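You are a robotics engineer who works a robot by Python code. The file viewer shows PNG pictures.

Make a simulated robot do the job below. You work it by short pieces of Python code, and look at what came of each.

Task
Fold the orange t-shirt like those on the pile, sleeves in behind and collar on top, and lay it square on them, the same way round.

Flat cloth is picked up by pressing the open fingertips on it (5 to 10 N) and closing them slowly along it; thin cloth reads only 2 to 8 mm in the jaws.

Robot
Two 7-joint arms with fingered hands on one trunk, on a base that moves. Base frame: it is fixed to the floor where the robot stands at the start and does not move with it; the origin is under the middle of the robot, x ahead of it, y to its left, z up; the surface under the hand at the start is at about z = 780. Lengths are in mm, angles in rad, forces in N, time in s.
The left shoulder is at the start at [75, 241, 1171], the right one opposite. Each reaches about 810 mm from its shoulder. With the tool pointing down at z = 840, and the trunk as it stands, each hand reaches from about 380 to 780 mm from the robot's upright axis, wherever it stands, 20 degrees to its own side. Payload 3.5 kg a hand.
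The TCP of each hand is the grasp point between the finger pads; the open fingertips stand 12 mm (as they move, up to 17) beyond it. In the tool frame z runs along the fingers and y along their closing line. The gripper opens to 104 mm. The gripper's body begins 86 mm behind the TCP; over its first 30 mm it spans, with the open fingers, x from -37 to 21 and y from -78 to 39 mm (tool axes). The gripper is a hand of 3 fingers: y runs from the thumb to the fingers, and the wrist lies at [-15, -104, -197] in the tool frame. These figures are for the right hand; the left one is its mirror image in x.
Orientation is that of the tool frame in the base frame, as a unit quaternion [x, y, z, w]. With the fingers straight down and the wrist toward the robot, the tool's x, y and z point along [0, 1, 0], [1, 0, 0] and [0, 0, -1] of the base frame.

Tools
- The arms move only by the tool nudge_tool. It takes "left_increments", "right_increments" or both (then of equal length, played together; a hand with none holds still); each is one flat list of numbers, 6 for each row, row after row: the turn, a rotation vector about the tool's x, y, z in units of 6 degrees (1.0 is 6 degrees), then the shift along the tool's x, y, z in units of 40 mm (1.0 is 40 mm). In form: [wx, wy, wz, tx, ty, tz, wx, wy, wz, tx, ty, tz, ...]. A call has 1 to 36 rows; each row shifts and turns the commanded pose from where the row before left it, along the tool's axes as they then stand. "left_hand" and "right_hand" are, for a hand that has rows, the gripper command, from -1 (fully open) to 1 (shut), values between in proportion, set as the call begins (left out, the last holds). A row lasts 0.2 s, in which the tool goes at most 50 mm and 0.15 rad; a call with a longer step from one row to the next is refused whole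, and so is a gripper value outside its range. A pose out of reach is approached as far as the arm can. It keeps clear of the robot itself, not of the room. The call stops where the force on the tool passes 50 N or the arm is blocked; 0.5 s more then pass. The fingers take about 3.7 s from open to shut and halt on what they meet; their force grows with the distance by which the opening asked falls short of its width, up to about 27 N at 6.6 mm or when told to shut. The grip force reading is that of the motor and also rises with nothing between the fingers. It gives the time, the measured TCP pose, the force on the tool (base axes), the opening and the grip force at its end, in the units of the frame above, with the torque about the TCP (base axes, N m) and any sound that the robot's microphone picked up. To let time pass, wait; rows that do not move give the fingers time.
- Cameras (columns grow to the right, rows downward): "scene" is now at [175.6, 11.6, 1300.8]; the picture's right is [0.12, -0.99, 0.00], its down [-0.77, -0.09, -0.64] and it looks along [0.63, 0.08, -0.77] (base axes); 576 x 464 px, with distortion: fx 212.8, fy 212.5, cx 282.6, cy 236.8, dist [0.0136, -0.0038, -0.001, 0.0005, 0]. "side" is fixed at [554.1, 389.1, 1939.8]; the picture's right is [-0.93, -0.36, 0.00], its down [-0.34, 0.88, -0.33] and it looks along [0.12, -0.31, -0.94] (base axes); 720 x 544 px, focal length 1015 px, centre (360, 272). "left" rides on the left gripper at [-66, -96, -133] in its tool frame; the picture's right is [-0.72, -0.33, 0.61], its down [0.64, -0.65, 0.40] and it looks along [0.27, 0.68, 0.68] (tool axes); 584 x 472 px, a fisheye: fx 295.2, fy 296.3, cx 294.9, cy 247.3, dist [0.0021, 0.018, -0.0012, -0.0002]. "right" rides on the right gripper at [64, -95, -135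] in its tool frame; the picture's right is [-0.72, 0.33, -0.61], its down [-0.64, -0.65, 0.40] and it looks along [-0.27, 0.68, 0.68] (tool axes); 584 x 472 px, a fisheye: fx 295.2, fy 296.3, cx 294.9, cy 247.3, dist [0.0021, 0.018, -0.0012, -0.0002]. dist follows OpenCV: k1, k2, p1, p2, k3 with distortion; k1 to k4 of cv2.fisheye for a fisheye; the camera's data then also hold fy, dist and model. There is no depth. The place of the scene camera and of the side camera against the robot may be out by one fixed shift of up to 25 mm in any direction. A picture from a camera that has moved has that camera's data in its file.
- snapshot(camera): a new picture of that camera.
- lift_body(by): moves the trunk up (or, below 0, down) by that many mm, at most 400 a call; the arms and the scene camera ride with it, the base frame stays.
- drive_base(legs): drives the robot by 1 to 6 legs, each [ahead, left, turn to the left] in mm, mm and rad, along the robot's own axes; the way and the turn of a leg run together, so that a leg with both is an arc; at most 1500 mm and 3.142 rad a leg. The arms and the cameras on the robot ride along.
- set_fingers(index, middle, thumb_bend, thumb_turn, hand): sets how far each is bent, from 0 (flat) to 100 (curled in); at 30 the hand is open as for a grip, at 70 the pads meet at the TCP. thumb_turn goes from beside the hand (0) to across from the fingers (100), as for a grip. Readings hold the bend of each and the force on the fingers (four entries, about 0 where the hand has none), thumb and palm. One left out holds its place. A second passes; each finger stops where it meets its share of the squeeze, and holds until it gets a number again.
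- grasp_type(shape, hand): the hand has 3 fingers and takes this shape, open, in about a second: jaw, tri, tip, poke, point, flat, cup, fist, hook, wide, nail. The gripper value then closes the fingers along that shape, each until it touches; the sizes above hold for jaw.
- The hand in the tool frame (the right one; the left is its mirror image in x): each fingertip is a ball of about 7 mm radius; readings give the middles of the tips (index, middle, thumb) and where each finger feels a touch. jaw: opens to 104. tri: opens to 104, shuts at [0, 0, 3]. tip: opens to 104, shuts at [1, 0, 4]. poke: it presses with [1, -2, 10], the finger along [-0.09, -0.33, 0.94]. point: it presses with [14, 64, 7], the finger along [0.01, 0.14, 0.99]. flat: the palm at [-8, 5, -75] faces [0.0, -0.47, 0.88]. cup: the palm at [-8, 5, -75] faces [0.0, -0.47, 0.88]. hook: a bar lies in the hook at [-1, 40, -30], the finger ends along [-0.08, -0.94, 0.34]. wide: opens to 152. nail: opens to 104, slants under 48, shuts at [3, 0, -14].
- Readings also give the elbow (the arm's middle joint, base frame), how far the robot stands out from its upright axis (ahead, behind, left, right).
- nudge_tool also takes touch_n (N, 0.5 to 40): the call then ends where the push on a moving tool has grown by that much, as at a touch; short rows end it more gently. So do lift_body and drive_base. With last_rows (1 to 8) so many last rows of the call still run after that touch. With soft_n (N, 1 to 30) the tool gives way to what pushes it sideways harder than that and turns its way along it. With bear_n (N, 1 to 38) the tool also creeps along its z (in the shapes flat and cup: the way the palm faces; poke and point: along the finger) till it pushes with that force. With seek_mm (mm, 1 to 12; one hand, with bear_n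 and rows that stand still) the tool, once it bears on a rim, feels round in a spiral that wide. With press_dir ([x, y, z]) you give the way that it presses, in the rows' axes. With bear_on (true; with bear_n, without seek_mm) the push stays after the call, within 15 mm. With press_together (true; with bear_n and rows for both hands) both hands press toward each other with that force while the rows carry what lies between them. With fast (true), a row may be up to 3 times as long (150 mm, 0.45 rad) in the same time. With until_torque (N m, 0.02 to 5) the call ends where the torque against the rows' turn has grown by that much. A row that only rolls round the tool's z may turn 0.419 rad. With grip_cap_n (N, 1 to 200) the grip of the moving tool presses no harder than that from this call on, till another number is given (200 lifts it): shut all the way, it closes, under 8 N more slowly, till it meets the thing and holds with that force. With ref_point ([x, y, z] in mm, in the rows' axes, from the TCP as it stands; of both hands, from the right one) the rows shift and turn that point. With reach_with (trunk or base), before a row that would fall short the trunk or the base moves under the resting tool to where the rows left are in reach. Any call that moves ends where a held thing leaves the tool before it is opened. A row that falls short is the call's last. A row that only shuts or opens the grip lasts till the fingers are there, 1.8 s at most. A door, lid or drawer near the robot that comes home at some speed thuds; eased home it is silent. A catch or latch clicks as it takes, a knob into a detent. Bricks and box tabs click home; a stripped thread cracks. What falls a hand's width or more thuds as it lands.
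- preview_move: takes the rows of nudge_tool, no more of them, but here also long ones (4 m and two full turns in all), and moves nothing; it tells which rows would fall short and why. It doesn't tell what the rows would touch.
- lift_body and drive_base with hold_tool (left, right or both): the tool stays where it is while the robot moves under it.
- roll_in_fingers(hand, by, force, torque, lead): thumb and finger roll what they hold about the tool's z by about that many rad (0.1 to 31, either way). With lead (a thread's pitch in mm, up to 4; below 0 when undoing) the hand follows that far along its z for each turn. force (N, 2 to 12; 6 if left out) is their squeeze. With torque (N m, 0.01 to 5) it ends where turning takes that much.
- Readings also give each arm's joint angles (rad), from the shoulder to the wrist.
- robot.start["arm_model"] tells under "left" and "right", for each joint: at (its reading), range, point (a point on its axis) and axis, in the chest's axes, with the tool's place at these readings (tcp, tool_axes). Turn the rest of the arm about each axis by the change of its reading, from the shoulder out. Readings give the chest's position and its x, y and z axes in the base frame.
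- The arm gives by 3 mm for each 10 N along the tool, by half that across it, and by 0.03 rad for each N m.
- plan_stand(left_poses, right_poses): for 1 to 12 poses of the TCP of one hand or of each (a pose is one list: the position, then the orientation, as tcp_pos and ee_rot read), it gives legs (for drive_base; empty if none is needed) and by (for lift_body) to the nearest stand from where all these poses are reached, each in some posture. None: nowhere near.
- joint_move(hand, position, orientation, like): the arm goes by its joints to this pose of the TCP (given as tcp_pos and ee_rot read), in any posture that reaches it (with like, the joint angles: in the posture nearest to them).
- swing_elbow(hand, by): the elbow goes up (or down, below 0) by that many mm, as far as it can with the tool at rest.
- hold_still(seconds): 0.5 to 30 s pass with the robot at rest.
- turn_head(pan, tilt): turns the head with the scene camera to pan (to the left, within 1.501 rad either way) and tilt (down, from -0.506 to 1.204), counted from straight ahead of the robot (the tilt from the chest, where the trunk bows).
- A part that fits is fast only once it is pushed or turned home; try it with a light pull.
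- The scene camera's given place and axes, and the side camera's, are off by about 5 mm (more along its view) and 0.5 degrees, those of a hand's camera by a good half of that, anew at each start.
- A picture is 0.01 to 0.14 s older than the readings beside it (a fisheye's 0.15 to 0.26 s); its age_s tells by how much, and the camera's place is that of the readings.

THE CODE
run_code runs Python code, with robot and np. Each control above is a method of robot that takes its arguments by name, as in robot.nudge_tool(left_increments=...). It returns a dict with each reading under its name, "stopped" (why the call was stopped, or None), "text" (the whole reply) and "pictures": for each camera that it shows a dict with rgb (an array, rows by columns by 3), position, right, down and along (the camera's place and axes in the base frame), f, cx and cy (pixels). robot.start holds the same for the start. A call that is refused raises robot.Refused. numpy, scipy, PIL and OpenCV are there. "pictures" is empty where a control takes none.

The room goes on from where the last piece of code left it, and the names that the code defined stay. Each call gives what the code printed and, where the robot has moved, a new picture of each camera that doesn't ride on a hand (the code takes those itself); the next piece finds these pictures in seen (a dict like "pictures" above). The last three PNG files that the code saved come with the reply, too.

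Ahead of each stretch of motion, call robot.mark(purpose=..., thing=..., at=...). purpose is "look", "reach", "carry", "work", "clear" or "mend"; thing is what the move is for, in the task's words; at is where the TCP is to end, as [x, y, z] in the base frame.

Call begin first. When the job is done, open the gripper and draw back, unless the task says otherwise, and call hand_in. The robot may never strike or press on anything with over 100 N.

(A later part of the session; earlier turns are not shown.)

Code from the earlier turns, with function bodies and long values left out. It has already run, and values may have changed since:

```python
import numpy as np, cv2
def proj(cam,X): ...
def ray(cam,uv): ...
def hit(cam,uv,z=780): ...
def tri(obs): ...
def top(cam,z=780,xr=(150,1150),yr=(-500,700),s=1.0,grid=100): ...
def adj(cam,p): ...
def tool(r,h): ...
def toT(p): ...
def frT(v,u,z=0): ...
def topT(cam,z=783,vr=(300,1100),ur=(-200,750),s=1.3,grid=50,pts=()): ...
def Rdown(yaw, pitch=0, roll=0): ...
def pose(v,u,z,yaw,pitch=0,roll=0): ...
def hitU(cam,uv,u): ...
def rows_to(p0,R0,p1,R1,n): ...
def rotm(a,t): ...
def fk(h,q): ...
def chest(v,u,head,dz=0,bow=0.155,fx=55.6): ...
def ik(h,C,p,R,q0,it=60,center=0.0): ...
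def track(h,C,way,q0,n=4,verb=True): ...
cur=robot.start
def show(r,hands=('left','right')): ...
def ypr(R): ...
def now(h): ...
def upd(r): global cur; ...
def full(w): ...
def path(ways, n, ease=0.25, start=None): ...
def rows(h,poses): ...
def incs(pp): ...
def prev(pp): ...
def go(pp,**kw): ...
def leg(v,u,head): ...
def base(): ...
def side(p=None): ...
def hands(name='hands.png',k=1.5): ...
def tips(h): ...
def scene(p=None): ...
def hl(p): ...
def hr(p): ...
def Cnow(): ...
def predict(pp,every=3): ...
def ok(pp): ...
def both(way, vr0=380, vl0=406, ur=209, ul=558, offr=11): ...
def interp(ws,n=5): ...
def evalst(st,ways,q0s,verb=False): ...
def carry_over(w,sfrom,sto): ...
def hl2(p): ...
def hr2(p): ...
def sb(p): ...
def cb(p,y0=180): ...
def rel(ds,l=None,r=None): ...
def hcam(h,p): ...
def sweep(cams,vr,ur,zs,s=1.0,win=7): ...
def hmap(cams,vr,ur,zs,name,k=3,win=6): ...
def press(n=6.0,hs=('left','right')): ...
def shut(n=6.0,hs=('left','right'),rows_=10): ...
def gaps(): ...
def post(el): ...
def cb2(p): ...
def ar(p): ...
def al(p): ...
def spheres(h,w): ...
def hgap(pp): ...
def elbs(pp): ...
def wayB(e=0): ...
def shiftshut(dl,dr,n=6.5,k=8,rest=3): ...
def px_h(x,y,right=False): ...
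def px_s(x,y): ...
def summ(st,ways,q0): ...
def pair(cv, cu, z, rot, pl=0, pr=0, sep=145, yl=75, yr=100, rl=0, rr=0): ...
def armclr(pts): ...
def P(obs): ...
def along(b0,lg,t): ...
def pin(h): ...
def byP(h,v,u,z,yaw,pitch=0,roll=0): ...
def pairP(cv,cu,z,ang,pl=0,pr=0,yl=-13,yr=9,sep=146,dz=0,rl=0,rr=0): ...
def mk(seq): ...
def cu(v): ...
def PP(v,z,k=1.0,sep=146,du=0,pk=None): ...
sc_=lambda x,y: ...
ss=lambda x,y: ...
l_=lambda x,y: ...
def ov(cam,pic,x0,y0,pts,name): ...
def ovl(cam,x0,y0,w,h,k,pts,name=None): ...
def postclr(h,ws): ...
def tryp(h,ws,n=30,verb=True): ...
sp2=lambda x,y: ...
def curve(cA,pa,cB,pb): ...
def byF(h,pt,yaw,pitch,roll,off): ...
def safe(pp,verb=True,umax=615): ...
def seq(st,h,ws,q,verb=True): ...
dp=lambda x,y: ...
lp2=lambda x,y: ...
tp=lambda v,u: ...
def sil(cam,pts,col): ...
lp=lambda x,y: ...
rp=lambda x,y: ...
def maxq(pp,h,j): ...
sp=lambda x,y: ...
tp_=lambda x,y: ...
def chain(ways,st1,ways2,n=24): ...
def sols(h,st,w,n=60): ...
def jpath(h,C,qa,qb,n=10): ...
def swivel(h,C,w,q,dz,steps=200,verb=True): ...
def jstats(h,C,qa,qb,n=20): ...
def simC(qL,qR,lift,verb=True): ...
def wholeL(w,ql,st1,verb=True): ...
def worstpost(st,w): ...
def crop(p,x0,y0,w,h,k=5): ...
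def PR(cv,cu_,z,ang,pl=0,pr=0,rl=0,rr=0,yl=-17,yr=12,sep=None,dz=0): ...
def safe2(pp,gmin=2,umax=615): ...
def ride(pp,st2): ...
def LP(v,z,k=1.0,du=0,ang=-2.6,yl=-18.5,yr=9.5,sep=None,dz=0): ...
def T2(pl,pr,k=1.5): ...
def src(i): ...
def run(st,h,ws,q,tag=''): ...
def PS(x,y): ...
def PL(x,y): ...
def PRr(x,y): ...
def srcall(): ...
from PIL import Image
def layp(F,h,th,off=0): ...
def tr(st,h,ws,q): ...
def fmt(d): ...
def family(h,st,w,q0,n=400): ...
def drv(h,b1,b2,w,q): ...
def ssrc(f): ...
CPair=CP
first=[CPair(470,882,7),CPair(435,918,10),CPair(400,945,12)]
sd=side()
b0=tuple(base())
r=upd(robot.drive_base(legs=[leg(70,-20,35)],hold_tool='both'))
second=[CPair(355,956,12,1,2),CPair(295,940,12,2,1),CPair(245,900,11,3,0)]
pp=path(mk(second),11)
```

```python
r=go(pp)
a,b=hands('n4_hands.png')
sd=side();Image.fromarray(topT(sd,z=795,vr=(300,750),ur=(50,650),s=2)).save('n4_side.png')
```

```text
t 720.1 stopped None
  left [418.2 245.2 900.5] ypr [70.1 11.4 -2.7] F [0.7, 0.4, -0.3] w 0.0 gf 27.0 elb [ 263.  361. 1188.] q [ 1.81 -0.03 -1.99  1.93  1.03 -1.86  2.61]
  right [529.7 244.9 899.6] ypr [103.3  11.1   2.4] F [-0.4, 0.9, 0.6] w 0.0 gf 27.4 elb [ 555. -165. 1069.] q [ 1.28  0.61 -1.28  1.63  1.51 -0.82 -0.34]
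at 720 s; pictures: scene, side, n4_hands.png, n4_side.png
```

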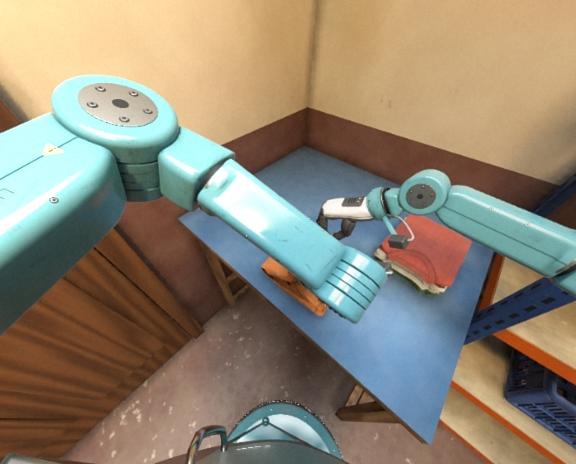

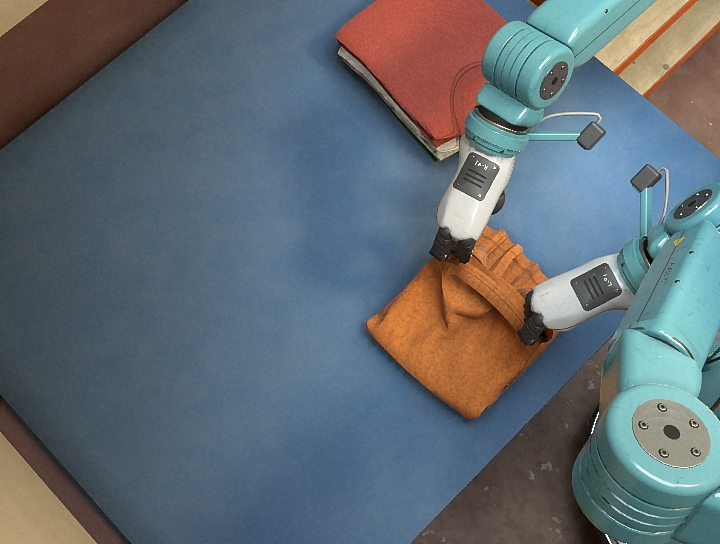

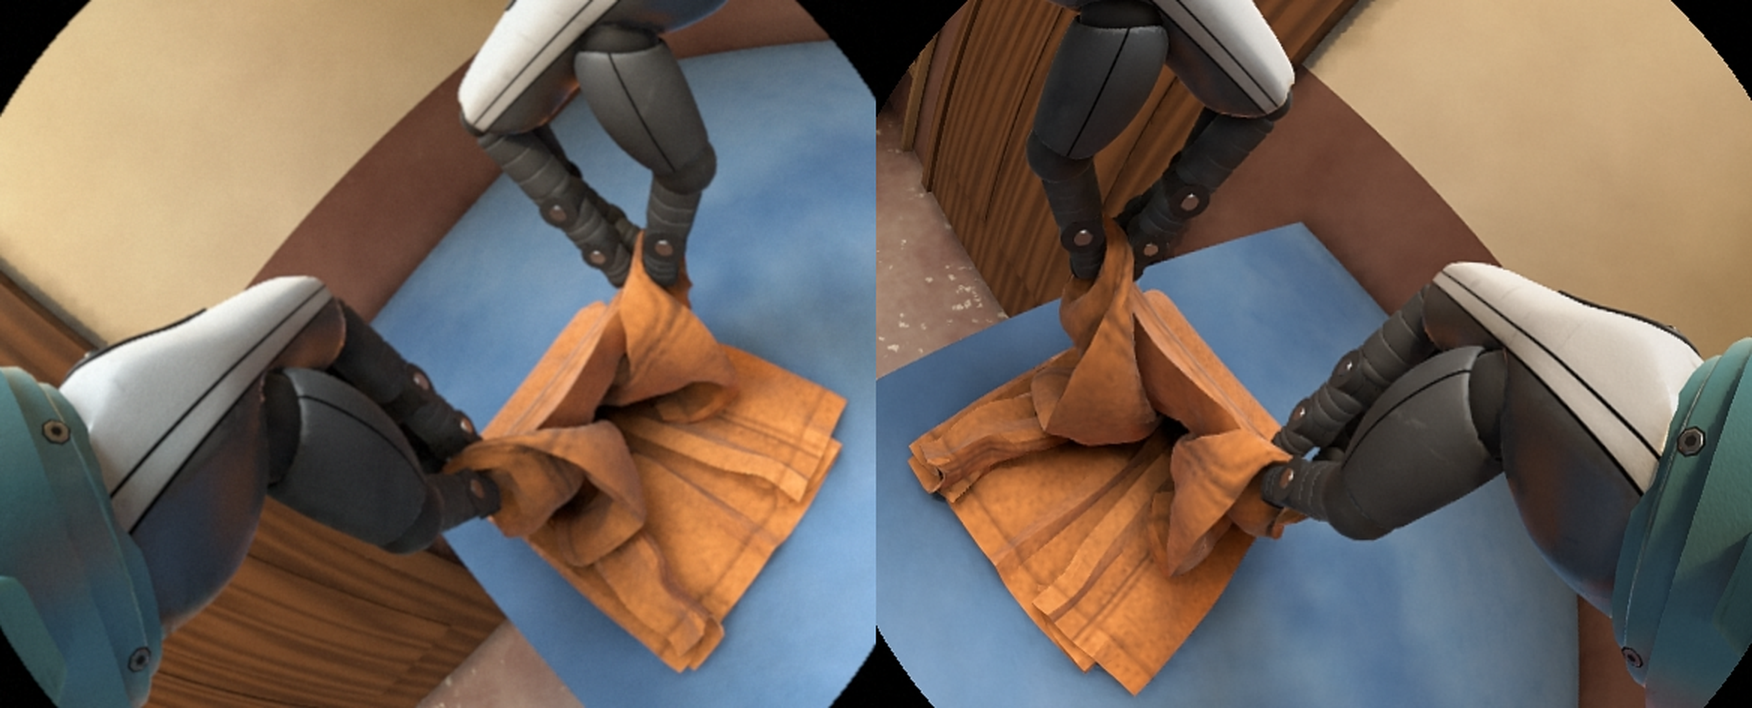

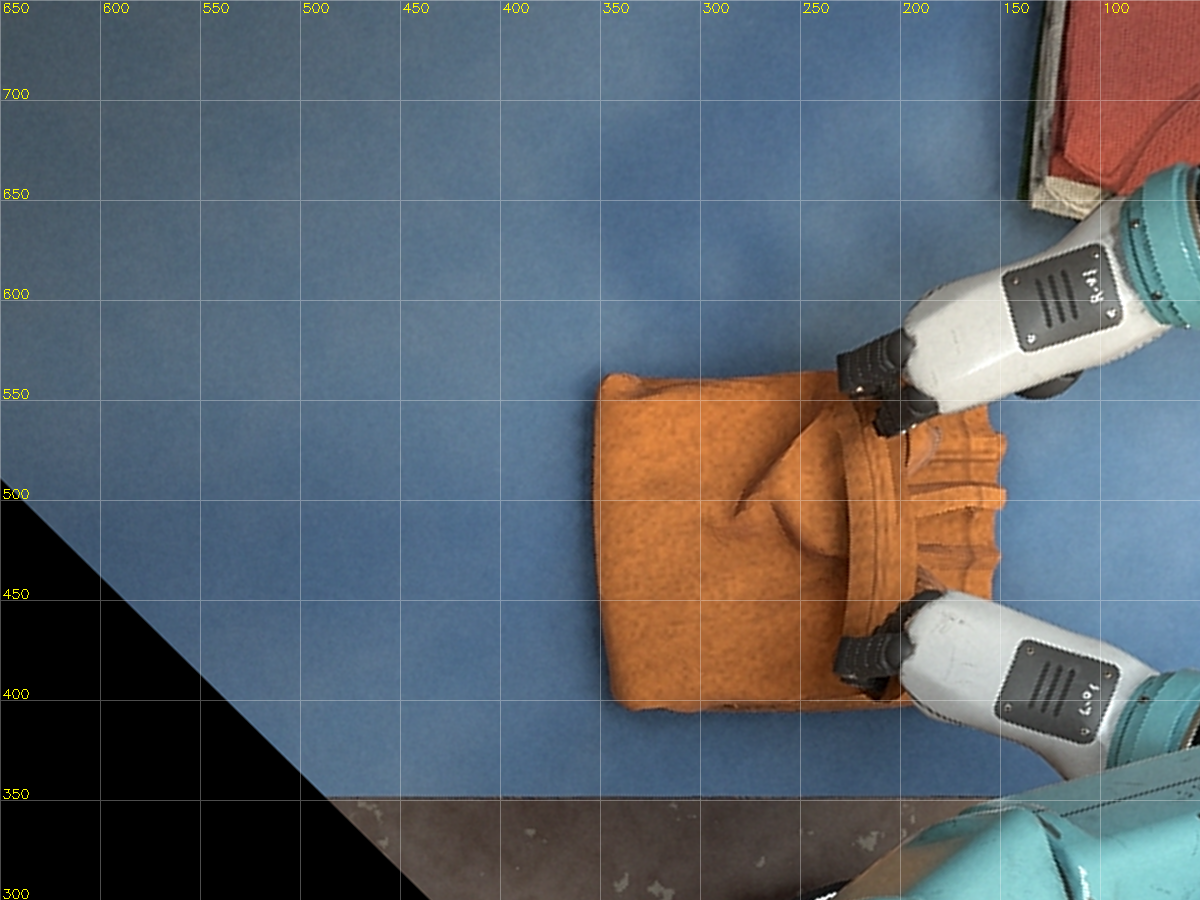

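```python
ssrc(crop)
im=Image.fromarray(sd['rgb']).crop((350,200,590,440)).resize((1200,1200),Image.LANCZOS);im.save('n5_zoom.png')
s0=robot.start['pictures']['side']
Image.fromarray(topT(side(s0),z=785,vr=(450,1000),ur=(100,720),s=1.8)).save('n5_start.png')
```

```text
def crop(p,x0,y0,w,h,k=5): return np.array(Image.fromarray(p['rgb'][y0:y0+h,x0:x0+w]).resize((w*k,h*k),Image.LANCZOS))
at 720 s; pictures: n5_zoom.png, n5_start.png
```

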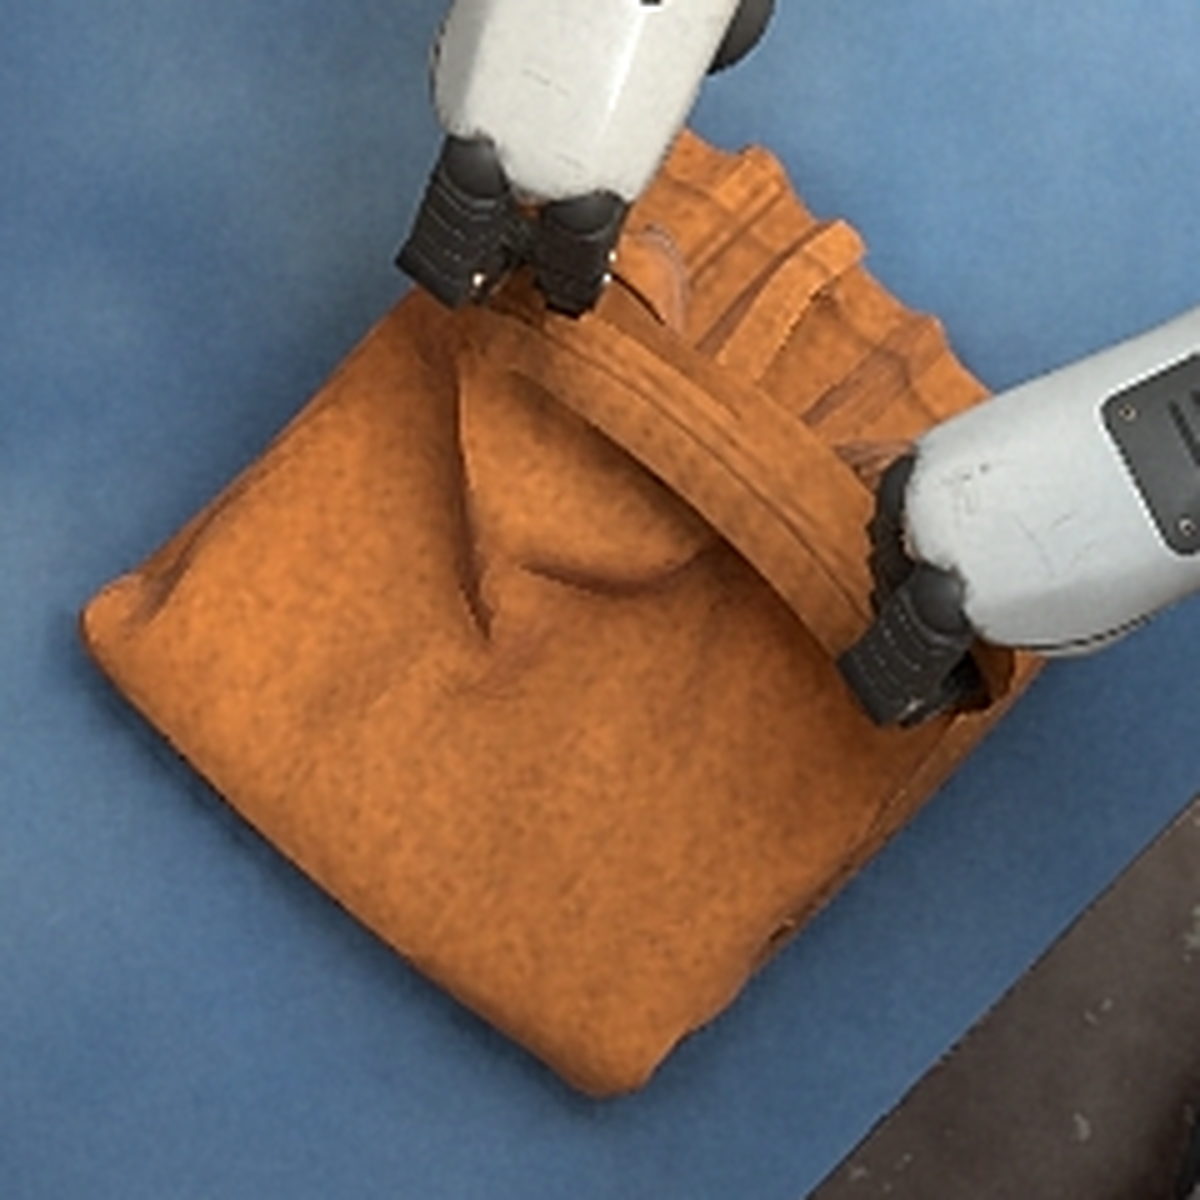

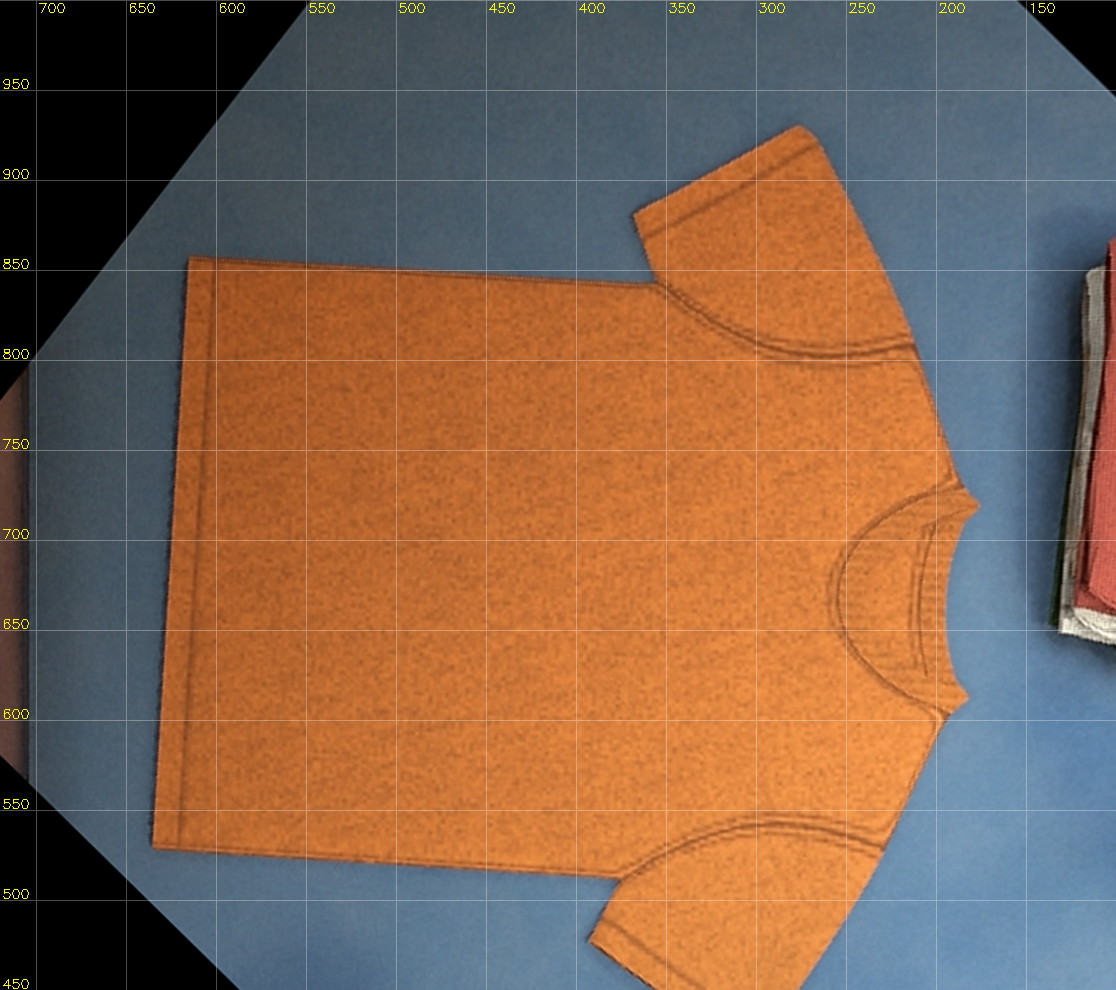

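```python
third=[CPair(213,864,10,5,0),CPair(193,826,10,7,0)]
pp=path(mk(third),7)
if safe2(pp,gmin=5):
    r=go(pp)
    a,b=hands('n6_hands.png')
    sd=side();Image.fromarray(topT(sd,z=797,vr=(330,630),ur=(80,420),s=3.5)).save('n6_side.png')
```

```text
left ik 0 maxu 358 handu 281 armpost 363 handpost 262 minz 1001 elb [ 282.  310. 1132.] [ 1.63 -0.21 -2.08  1.72  0.96 -1.82  2.68]
right ik 0 maxu 110 handu 281 armpost 92 handpost 160 minz 1001 elb [ 542. -207. 1043.] [ 1.13  0.73 -1.3   1.65  1.53 -0.72 -0.5 ]
hgap 22 reach True => safe True
t 722.0 stopped None
  left [422.  192.2 826. ] ypr [70.   9.8 -2.3] F [1.5, 0.4, -0.2] w 0.0 gf 27.2 elb [ 261.  327. 1070.] q [ 1.41 -0.11 -1.89  1.72  0.7  -2.01  2.49]
  right [534.9 192.6 826.6] ypr [103.7  10.1   2.6] F [-0.9, 1.0, 1.4] w 0.0 gf 26.9 elb [ 543. -208. 1042.] q [ 1.13  0.73 -1.3   1.65  1.54 -0.72 -0.51]
at 722 s; pictures: scene, side, n6_hands.png, n6_side.png
```

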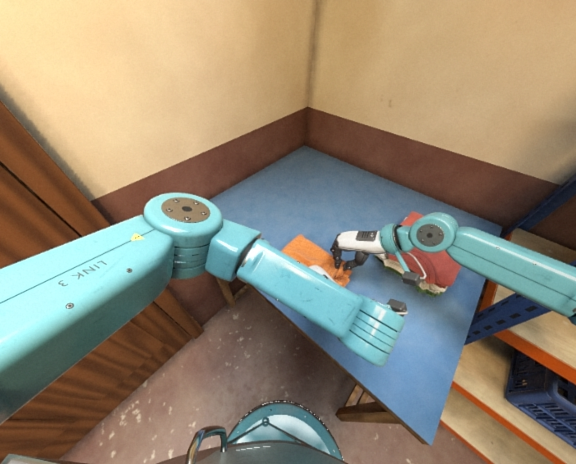

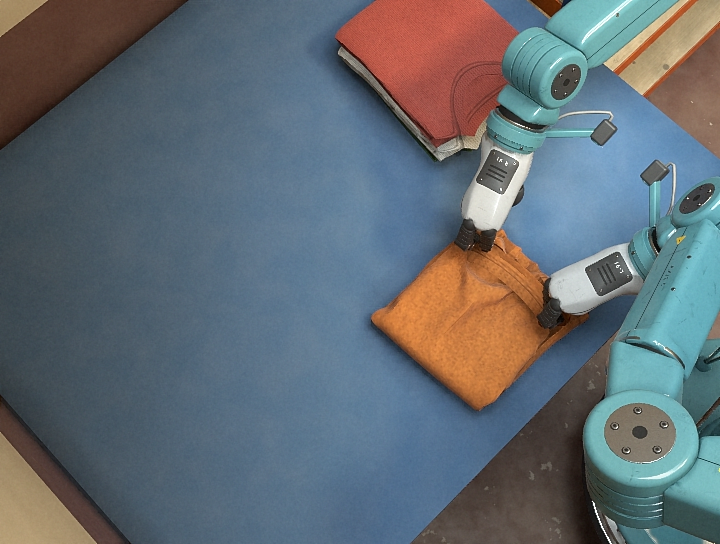

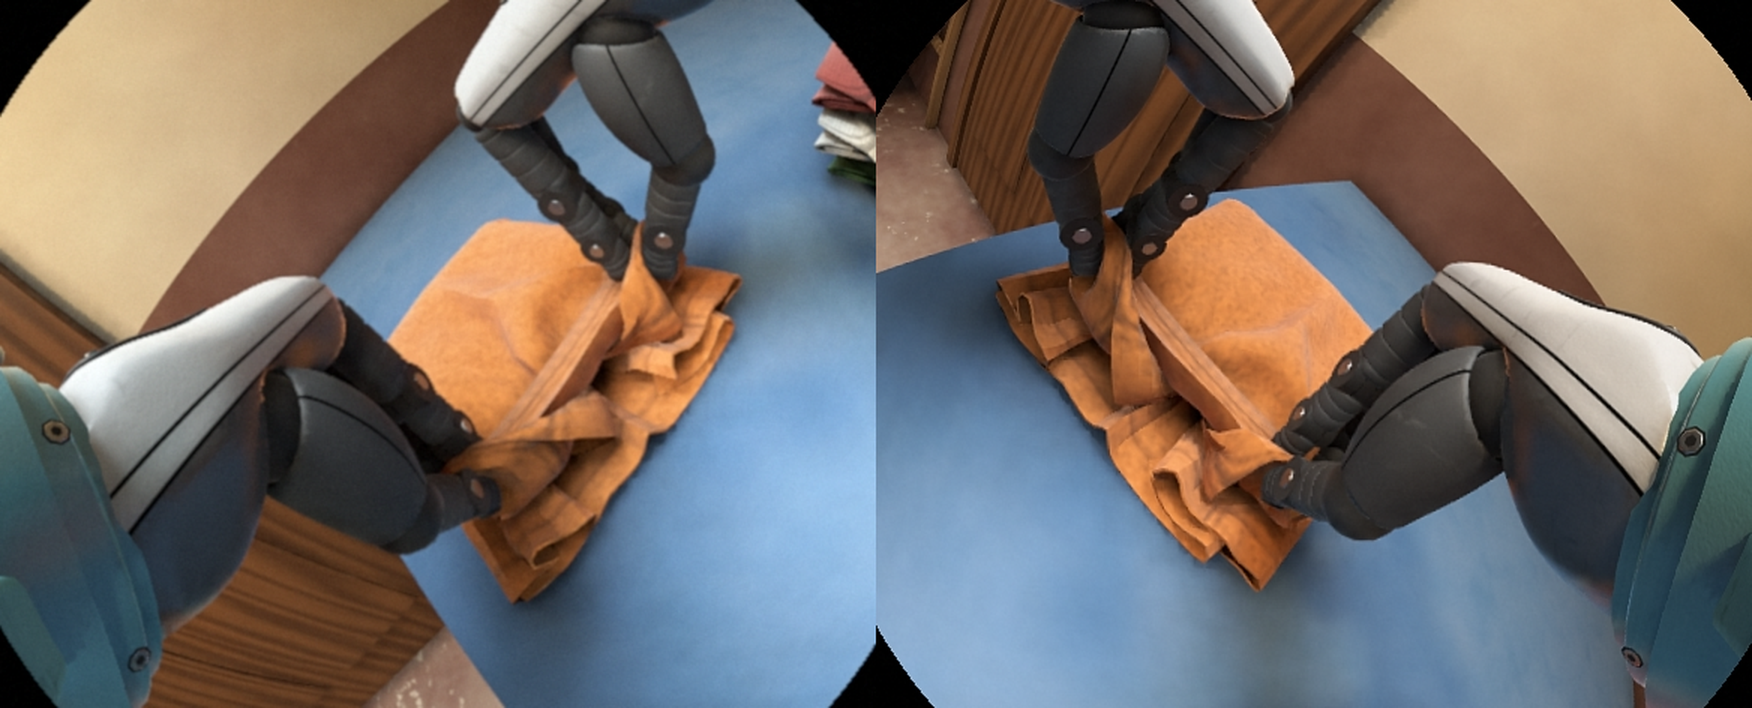

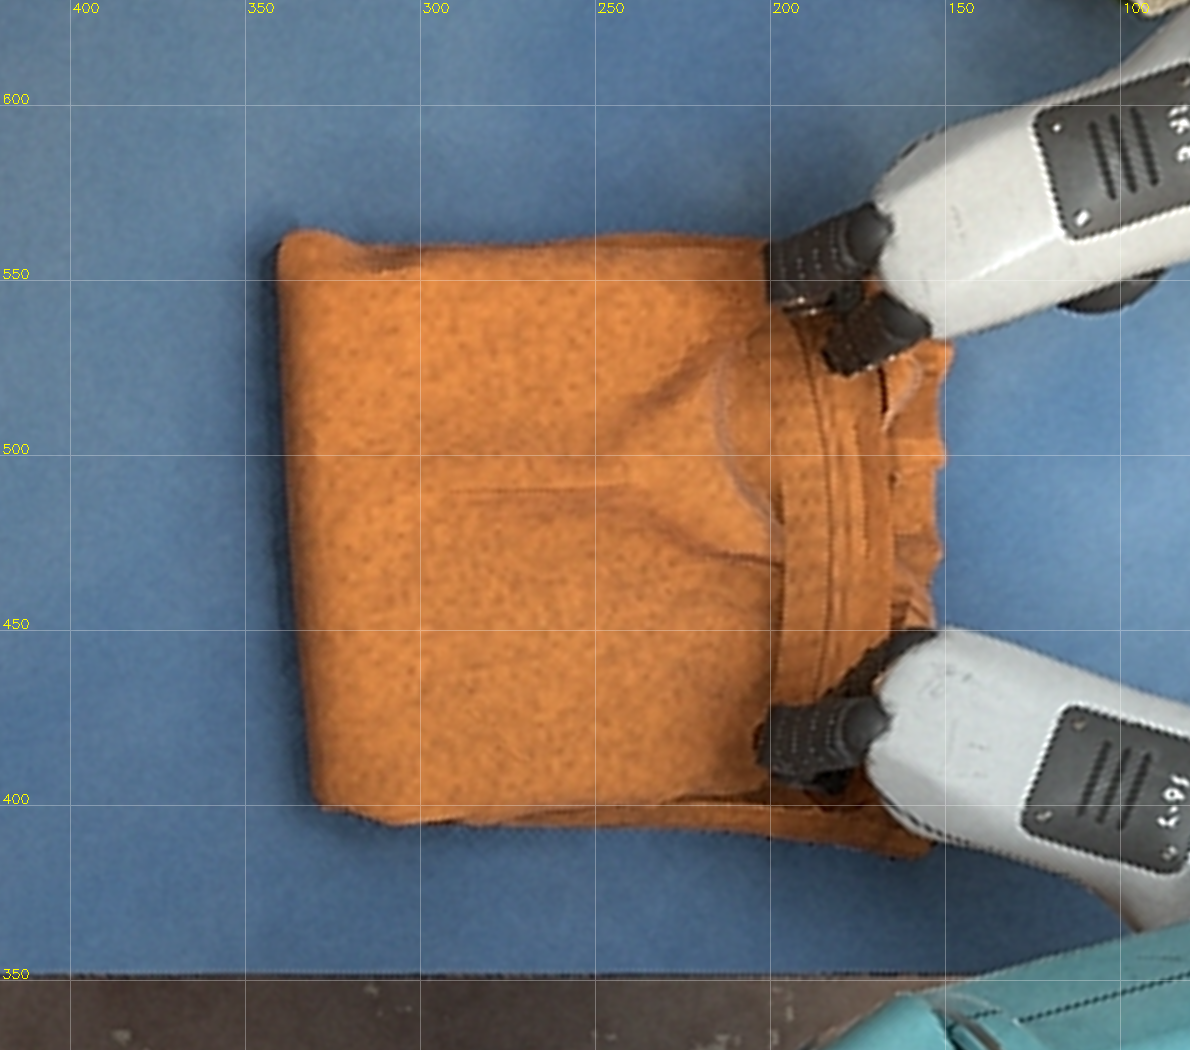

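```python
for p1,p2 in [(10,10),(10,4),(6,0)]:
    w1=CPair(194,804,p1,7,0);w2=CPair(135,802,p2,7,0);w3=CPair(115,850,p2,7,0)
    pp=path(mk([w1,w2,w3]),12);print(p1,p2);safe2(pp,gmin=5);predict(pp,4)
print(cur['left_fingertips'],cur['right_fingertips'])
print({k:v for k,v in cur.items() if 'bend' in k or 'finger' in k})
```

```text
10 10
left ik 5 maxu 326 handu 236 armpost 327 handpost 218 minz 977 elb [ 292.  259. 1114.] [ 1.55 -0.37 -1.95  1.62  0.97 -1.98  2.65]
right ik 0 maxu 66 handu 236 armpost 85 handpost 87 minz 977 elb [ 535. -284. 1068.] [ 1.09  1.   -1.26  1.89  1.61 -0.72 -0.54]
hgap 22 reach True => safe True
l [422. 184. 803.  70.  10.  -2.] e0 elb [ 264.  314. 1066.] u range -46 317 q4,6,7 [ 1.66 -1.96  2.54]
l [422. 129. 806.  70.  10.  -2.] e0 elb [ 278.  263. 1069.] u range -55 268 q4,6,7 [ 1.55 -1.98  2.59]
l [422. 115. 850.  70.  10.  -2.] e4 elb [ 292.  259. 1114.] u range -63 267 q4,6,7 [ 1.62 -1.98  2.65]
r [534. 184. 803. 104.  10.   2.] e0 elb [ 538. -213. 1033.] u range -214 110 q4,6,7 [ 1.63 -0.68 -0.56]
r [534. 129. 806. 104.  10.   2.] e0 elb [ 532. -265. 1046.] u range -267 105 q4,6,7 [ 1.77 -0.66 -0.62]
r [534. 115. 850. 104.  10.   2.] e0 elb [ 535. -284. 1068.] u range -284 110 q4,6,7 [ 1.89 -0.72 -0.54]
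10 4
left ik 0 maxu 325 handu 236 armpost 327 handpost 220 minz 979 elb [ 286.  275. 1099.] [ 1.49 -0.31 -1.86  1.64  0.93 -1.98  2.59]
right ik 0 maxu 66 handu 236 armpost 87 handpost 106 minz 979 elb [ 543. -269. 1073.] [ 1.16  0.95 -1.3   1.89  1.52 -0.82 -0.41]
hgap 14 reach True => safe True
l [422. 184. 803.  70.   9.  -2.] e0 elb [ 263.  318. 1066.] u range -46 320 q4,6,7 [ 1.67 -1.94  2.53]
l [422. 129. 806.  70.   4.  -2.] e0 elb [ 271.  283. 1059.] u range -53 284 q4,6,7 [ 1.59 -1.95  2.53]
l [422. 115. 850.  70.   4.  -2.] e0 elb [ 286.  275. 1099.] u range -61 278 q4,6,7 [ 1.64 -1.98  2.59]
r [534. 184. 803. 104.   9.   2.] e0 elb [ 540. -210. 1035.] u range -211 111 q4,6,7 [ 1.63 -0.7  -0.53]
r [534. 129. 806. 104.   4.   2.] e0 elb [ 540. -251. 1052.] u range -252 111 q4,6,7 [ 1.78 -0.75 -0.47]
r [534. 115. 850. 104.   4.   2.] e0 elb [ 543. -269. 1073.] u range -269 115 q4,6,7 [ 1.89 -0.82 -0.41]
6 0
left ik 0 maxu 335 handu 240 armpost 329 handpost 222 minz 989 elb [ 279.  289. 1087.] [ 1.44 -0.25 -1.79  1.66  0.89 -1.98  2.54]
right ik 0 maxu 80 handu 240 armpost 88 handpost 119 minz 989 elb [ 548. -257. 1077.] [ 1.21  0.92 -1.33  1.88  1.47 -0.89 -0.34]
hgap 9 reach True => safe True
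l [422. 184. 803.  70.   4.  -2.] e0 elb [ 257.  332. 1065.] u range -42 333 q4,6,7 [ 1.7  -1.9   2.49]
l [422. 129. 806.  70.   0.  -2.] e0 elb [ 267.  295. 1057.] u range -51 295 q4,6,7 [ 1.62 -1.92  2.5 ]
l [422. 115. 850.  70.   0.  -2.] e0 elb [ 279.  289. 1087.] u range -59 289 q4,6,7 [ 1.66 -1.98  2.54]
r [534. 184. 803. 104.   4.   2.] e0 elb [ 544. -196. 1042.] u range -198 114 q4,6,7 [ 1.62 -0.78 -0.42]
r [534. 129. 806. 104.   0.   2.] e0 elb [ 544. -239. 1056.] u range -241 114 q4,6,7 [ 1.77 -0.82 -0.39]
r [534. 115. 850. 104.   0.   2.] e0 elb [ 548. -257. 1077.] u range -258 117 q4,6,7 [ 1.88 -0.89 -0.34]
[[-5.8, -0.1, 2.7], [11.1, -2.1, 3.3], [-0.4, -14.2, 3.1]] [[6.0, -2.2, 3.6], [-11.4, -3.1, 1.8], [1.2, -15.5, 2.6]]
{'left_finger_force': 27.2, 'left_bend': [71.0, 72.0, 65.0, 100.0], 'left_finger forces': [0.0, 0.0, 0.1, 0.1, 0.0, 0.0], 'left_fingertips': [[-5.8, -0.1, 2.7], [11.1, -2.1, 3.3], [-0.4, -14.2, 3.1]], 'right_finger_force': 26.9, 'right_bend': [71.0, 73.0, 63.0, 100.0], 'right_finger forces': [0.1, 0.0, 0.0, 0.1, 0.0, 0.1], 'right_fingertips': [[6.0, -2.2, 3.6], [-11.4, -3.1, 1.8], [1.2, -15.5, 2.6]], 'right fingertips at the last pose, as now bent (base frame)': [[787.0, 267.0, 1214.0], [806.0, 257.0, 1214.0], [793.0, 257.0, 1210.0]]}
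at 722 s; pictures: scene, side
```

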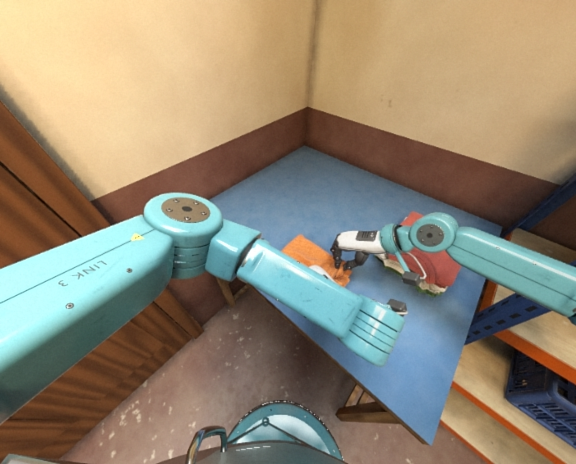

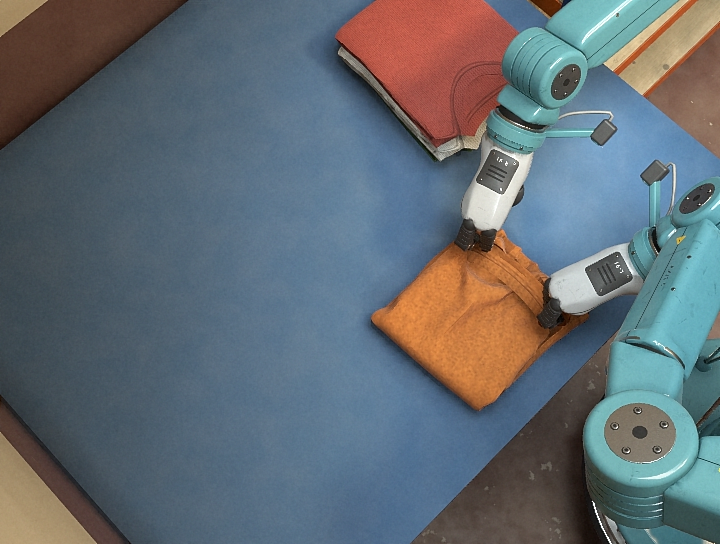

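```python
pp=path(mk([CPair(193,805,6,6,0)]),4)
if safe2(pp,gmin=5):
    r=go(pp)
    for h in('right','left'):
        r=upd(robot.set_fingers(hand=h,thumb_bend=22));print(r[h+'_fingertips'],r[h+'_finger forces'],r[h+'_wrist_force'])
    a,b=hands('n7_hands.png')
    sd=side();Image.fromarray(topT(sd,z=797,vr=(330,630),ur=(80,420),s=3.5)).save('n7_side.png')
```

```text
left ik 0 maxu 334 handu 239 armpost 363 handpost 262 minz 989 elb [ 257.  334. 1068.] [ 1.4  -0.09 -1.91  1.71  0.73 -1.91  2.5 ]
right ik 0 maxu 78 handu 239 armpost 95 handpost 162 minz 989 elb [ 543. -195. 1039.] [ 1.14  0.69 -1.34  1.61  1.47 -0.75 -0.46]
hgap 17 reach True => safe True
t 723.3 stopped None
  left [420.4 192.8 805.9] ypr [70.   5.9 -2.6] F [1.4, -0.3, 2.4] w 0.0 gf 26.8 elb [ 243.  336. 1041.] q [ 1.29 -0.05 -1.81  1.71  0.59 -1.99  2.4 ]
  right [533.9 193.4 806.5] ypr [103.5   5.8   2.4] F [-0.1, -0.1, 5.4] w 0.0 gf 27.4 elb [ 543. -193. 1040.] q [ 1.14  0.68 -1.34  1.61  1.47 -0.75 -0.45]
[[3.3, -18.8, -6.8], [-10.5, -11.7, -2.1], [-11.7, -63.0, -0.5]] [0.0, 0.0, 0.0, 0.1, 0.1, 0.0] [-0.8, 0.3, 1.2]
[[-3.3, -18.8, -7.2], [10.1, -11.8, -3.1], [10.4, -58.3, 1.5]] [0.0, 0.0, 0.1, 0.0, 0.1, 0.0] [0.8, 0.0, 0.2]
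at 726 s; pictures: scene, side, n7_hands.png, n7_side.png
```

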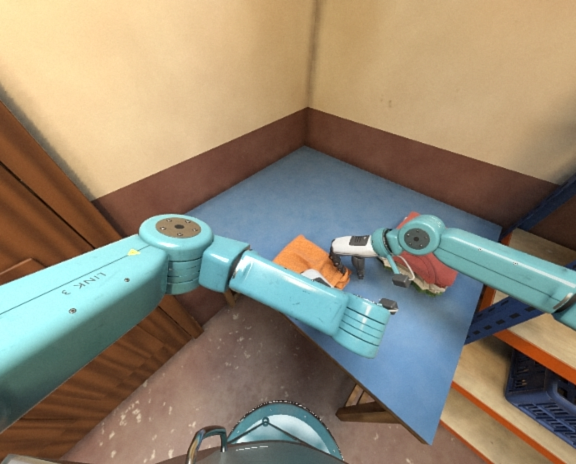

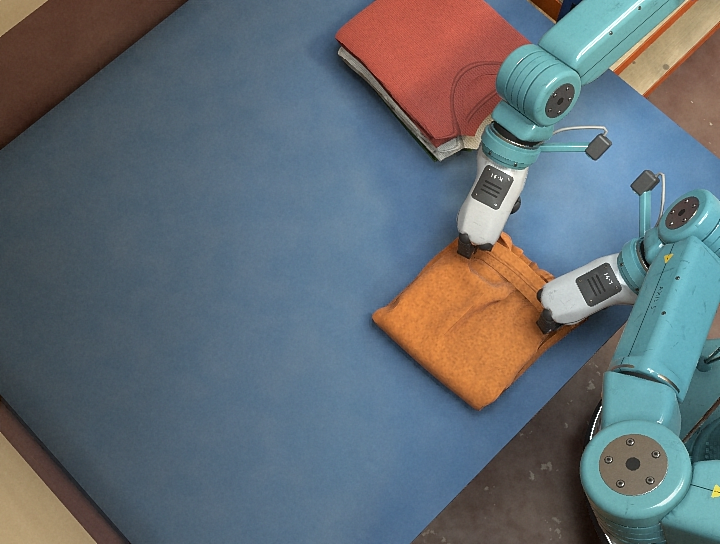

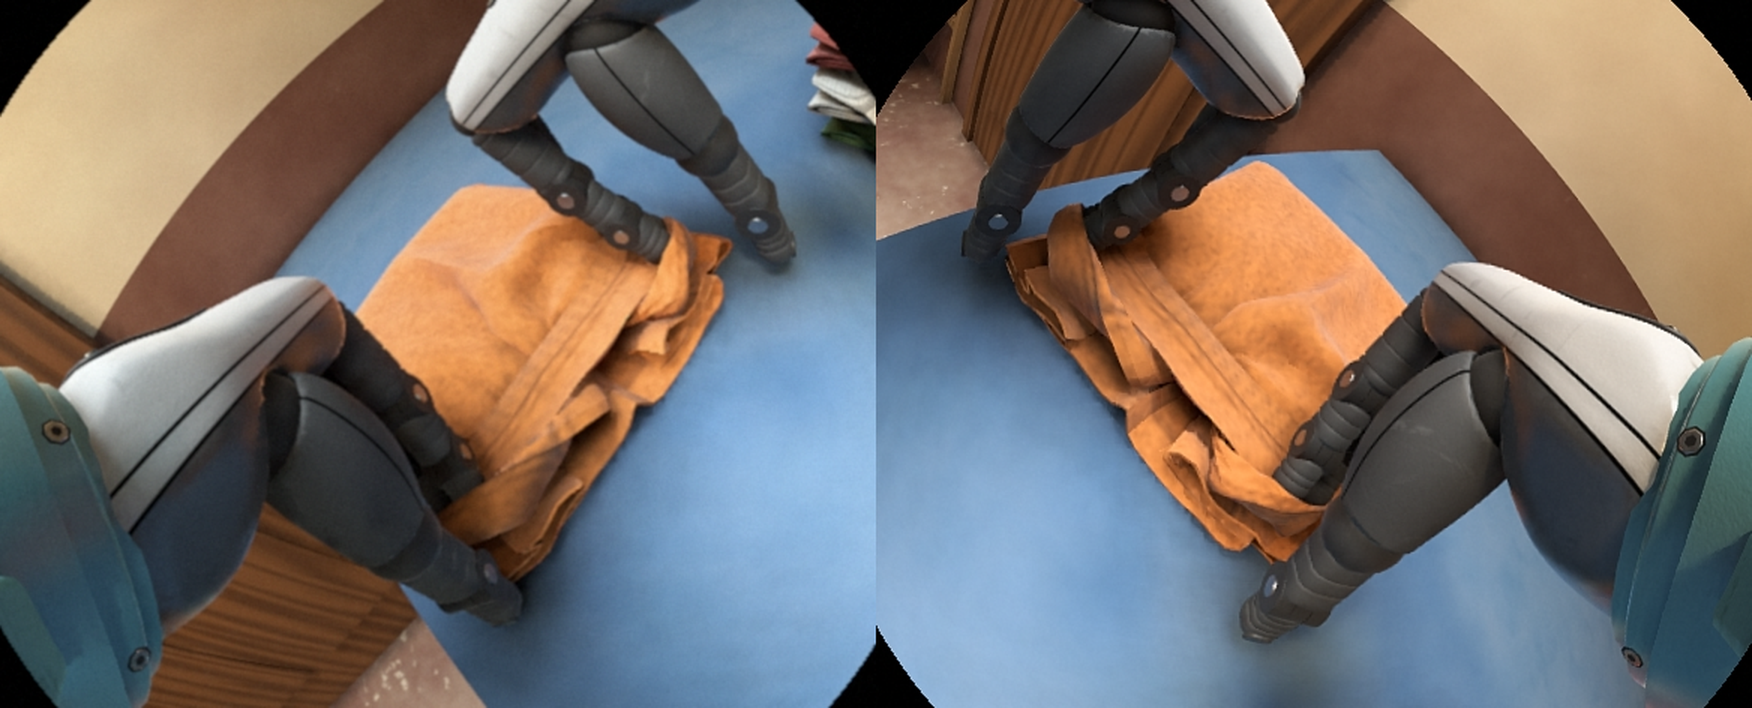

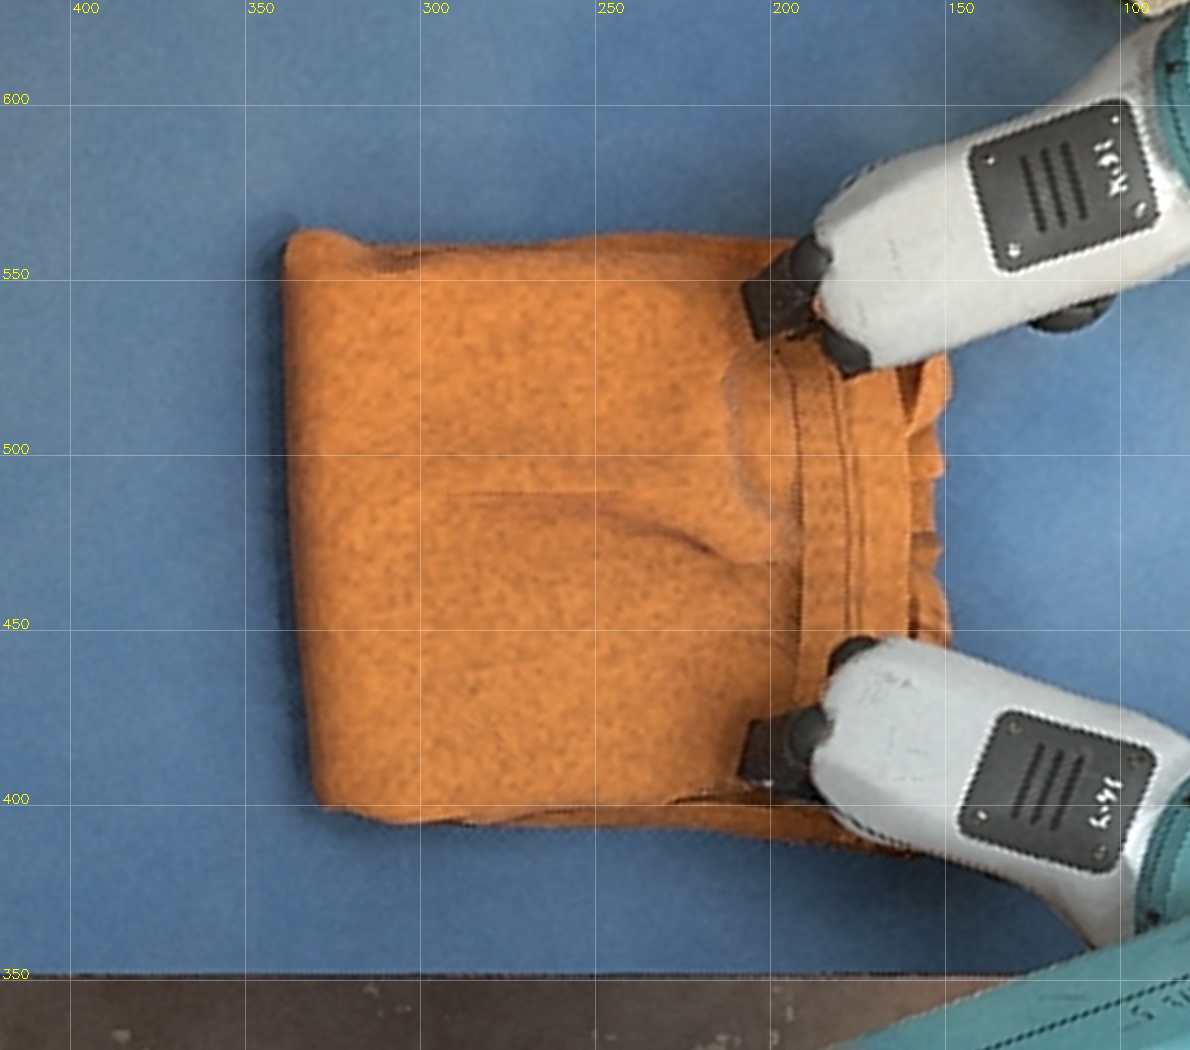

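```python
pp=path(mk([CPair(185,803,5,6,0),CPair(165,802,4,6,0),CPair(143,800.5,3,6,0)]),8,ease=0.15)
if safe2(pp,gmin=5):
    r=go(pp)
    a,b=hands('n8_hands.png')
    sd=side();Image.fromarray(topT(sd,z=797,vr=(330,630),ur=(60,400),s=3.5)).save('n8_side.png')
```

```text
left ik 0 maxu 334 handu 236 armpost 342 handpost 237 minz 990 elb [ 256.  299. 1039.] [ 1.27 -0.18 -1.82  1.62  0.65 -1.98  2.45]
right ik 0 maxu 76 handu 236 armpost 93 handpost 135 minz 990 elb [ 542. -234. 1049.] [ 1.12  0.82 -1.35  1.73  1.45 -0.76 -0.44]
hgap 13 reach True => safe True
t 728.9 stopped None
  left [421.9 142.6 800.7] ypr [70.   3.1 -2.7] F [0.3, 0.8, 0.0] w 32.6 gf 0.1 elb [ 248.  297. 1023.] q [ 1.21 -0.17 -1.77  1.62  0.56 -2.02  2.38]
  right [533.5 142.6 800.9] ypr [103.5   2.9   2.2] F [-0.4, 0.6, 0.8] w 32.3 gf 0.2 elb [ 543. -234. 1051.] q [ 1.13  0.82 -1.37  1.74  1.45 -0.76 -0.43]
at 729 s; pictures: scene, side, n8_hands.png, n8_side.png
```

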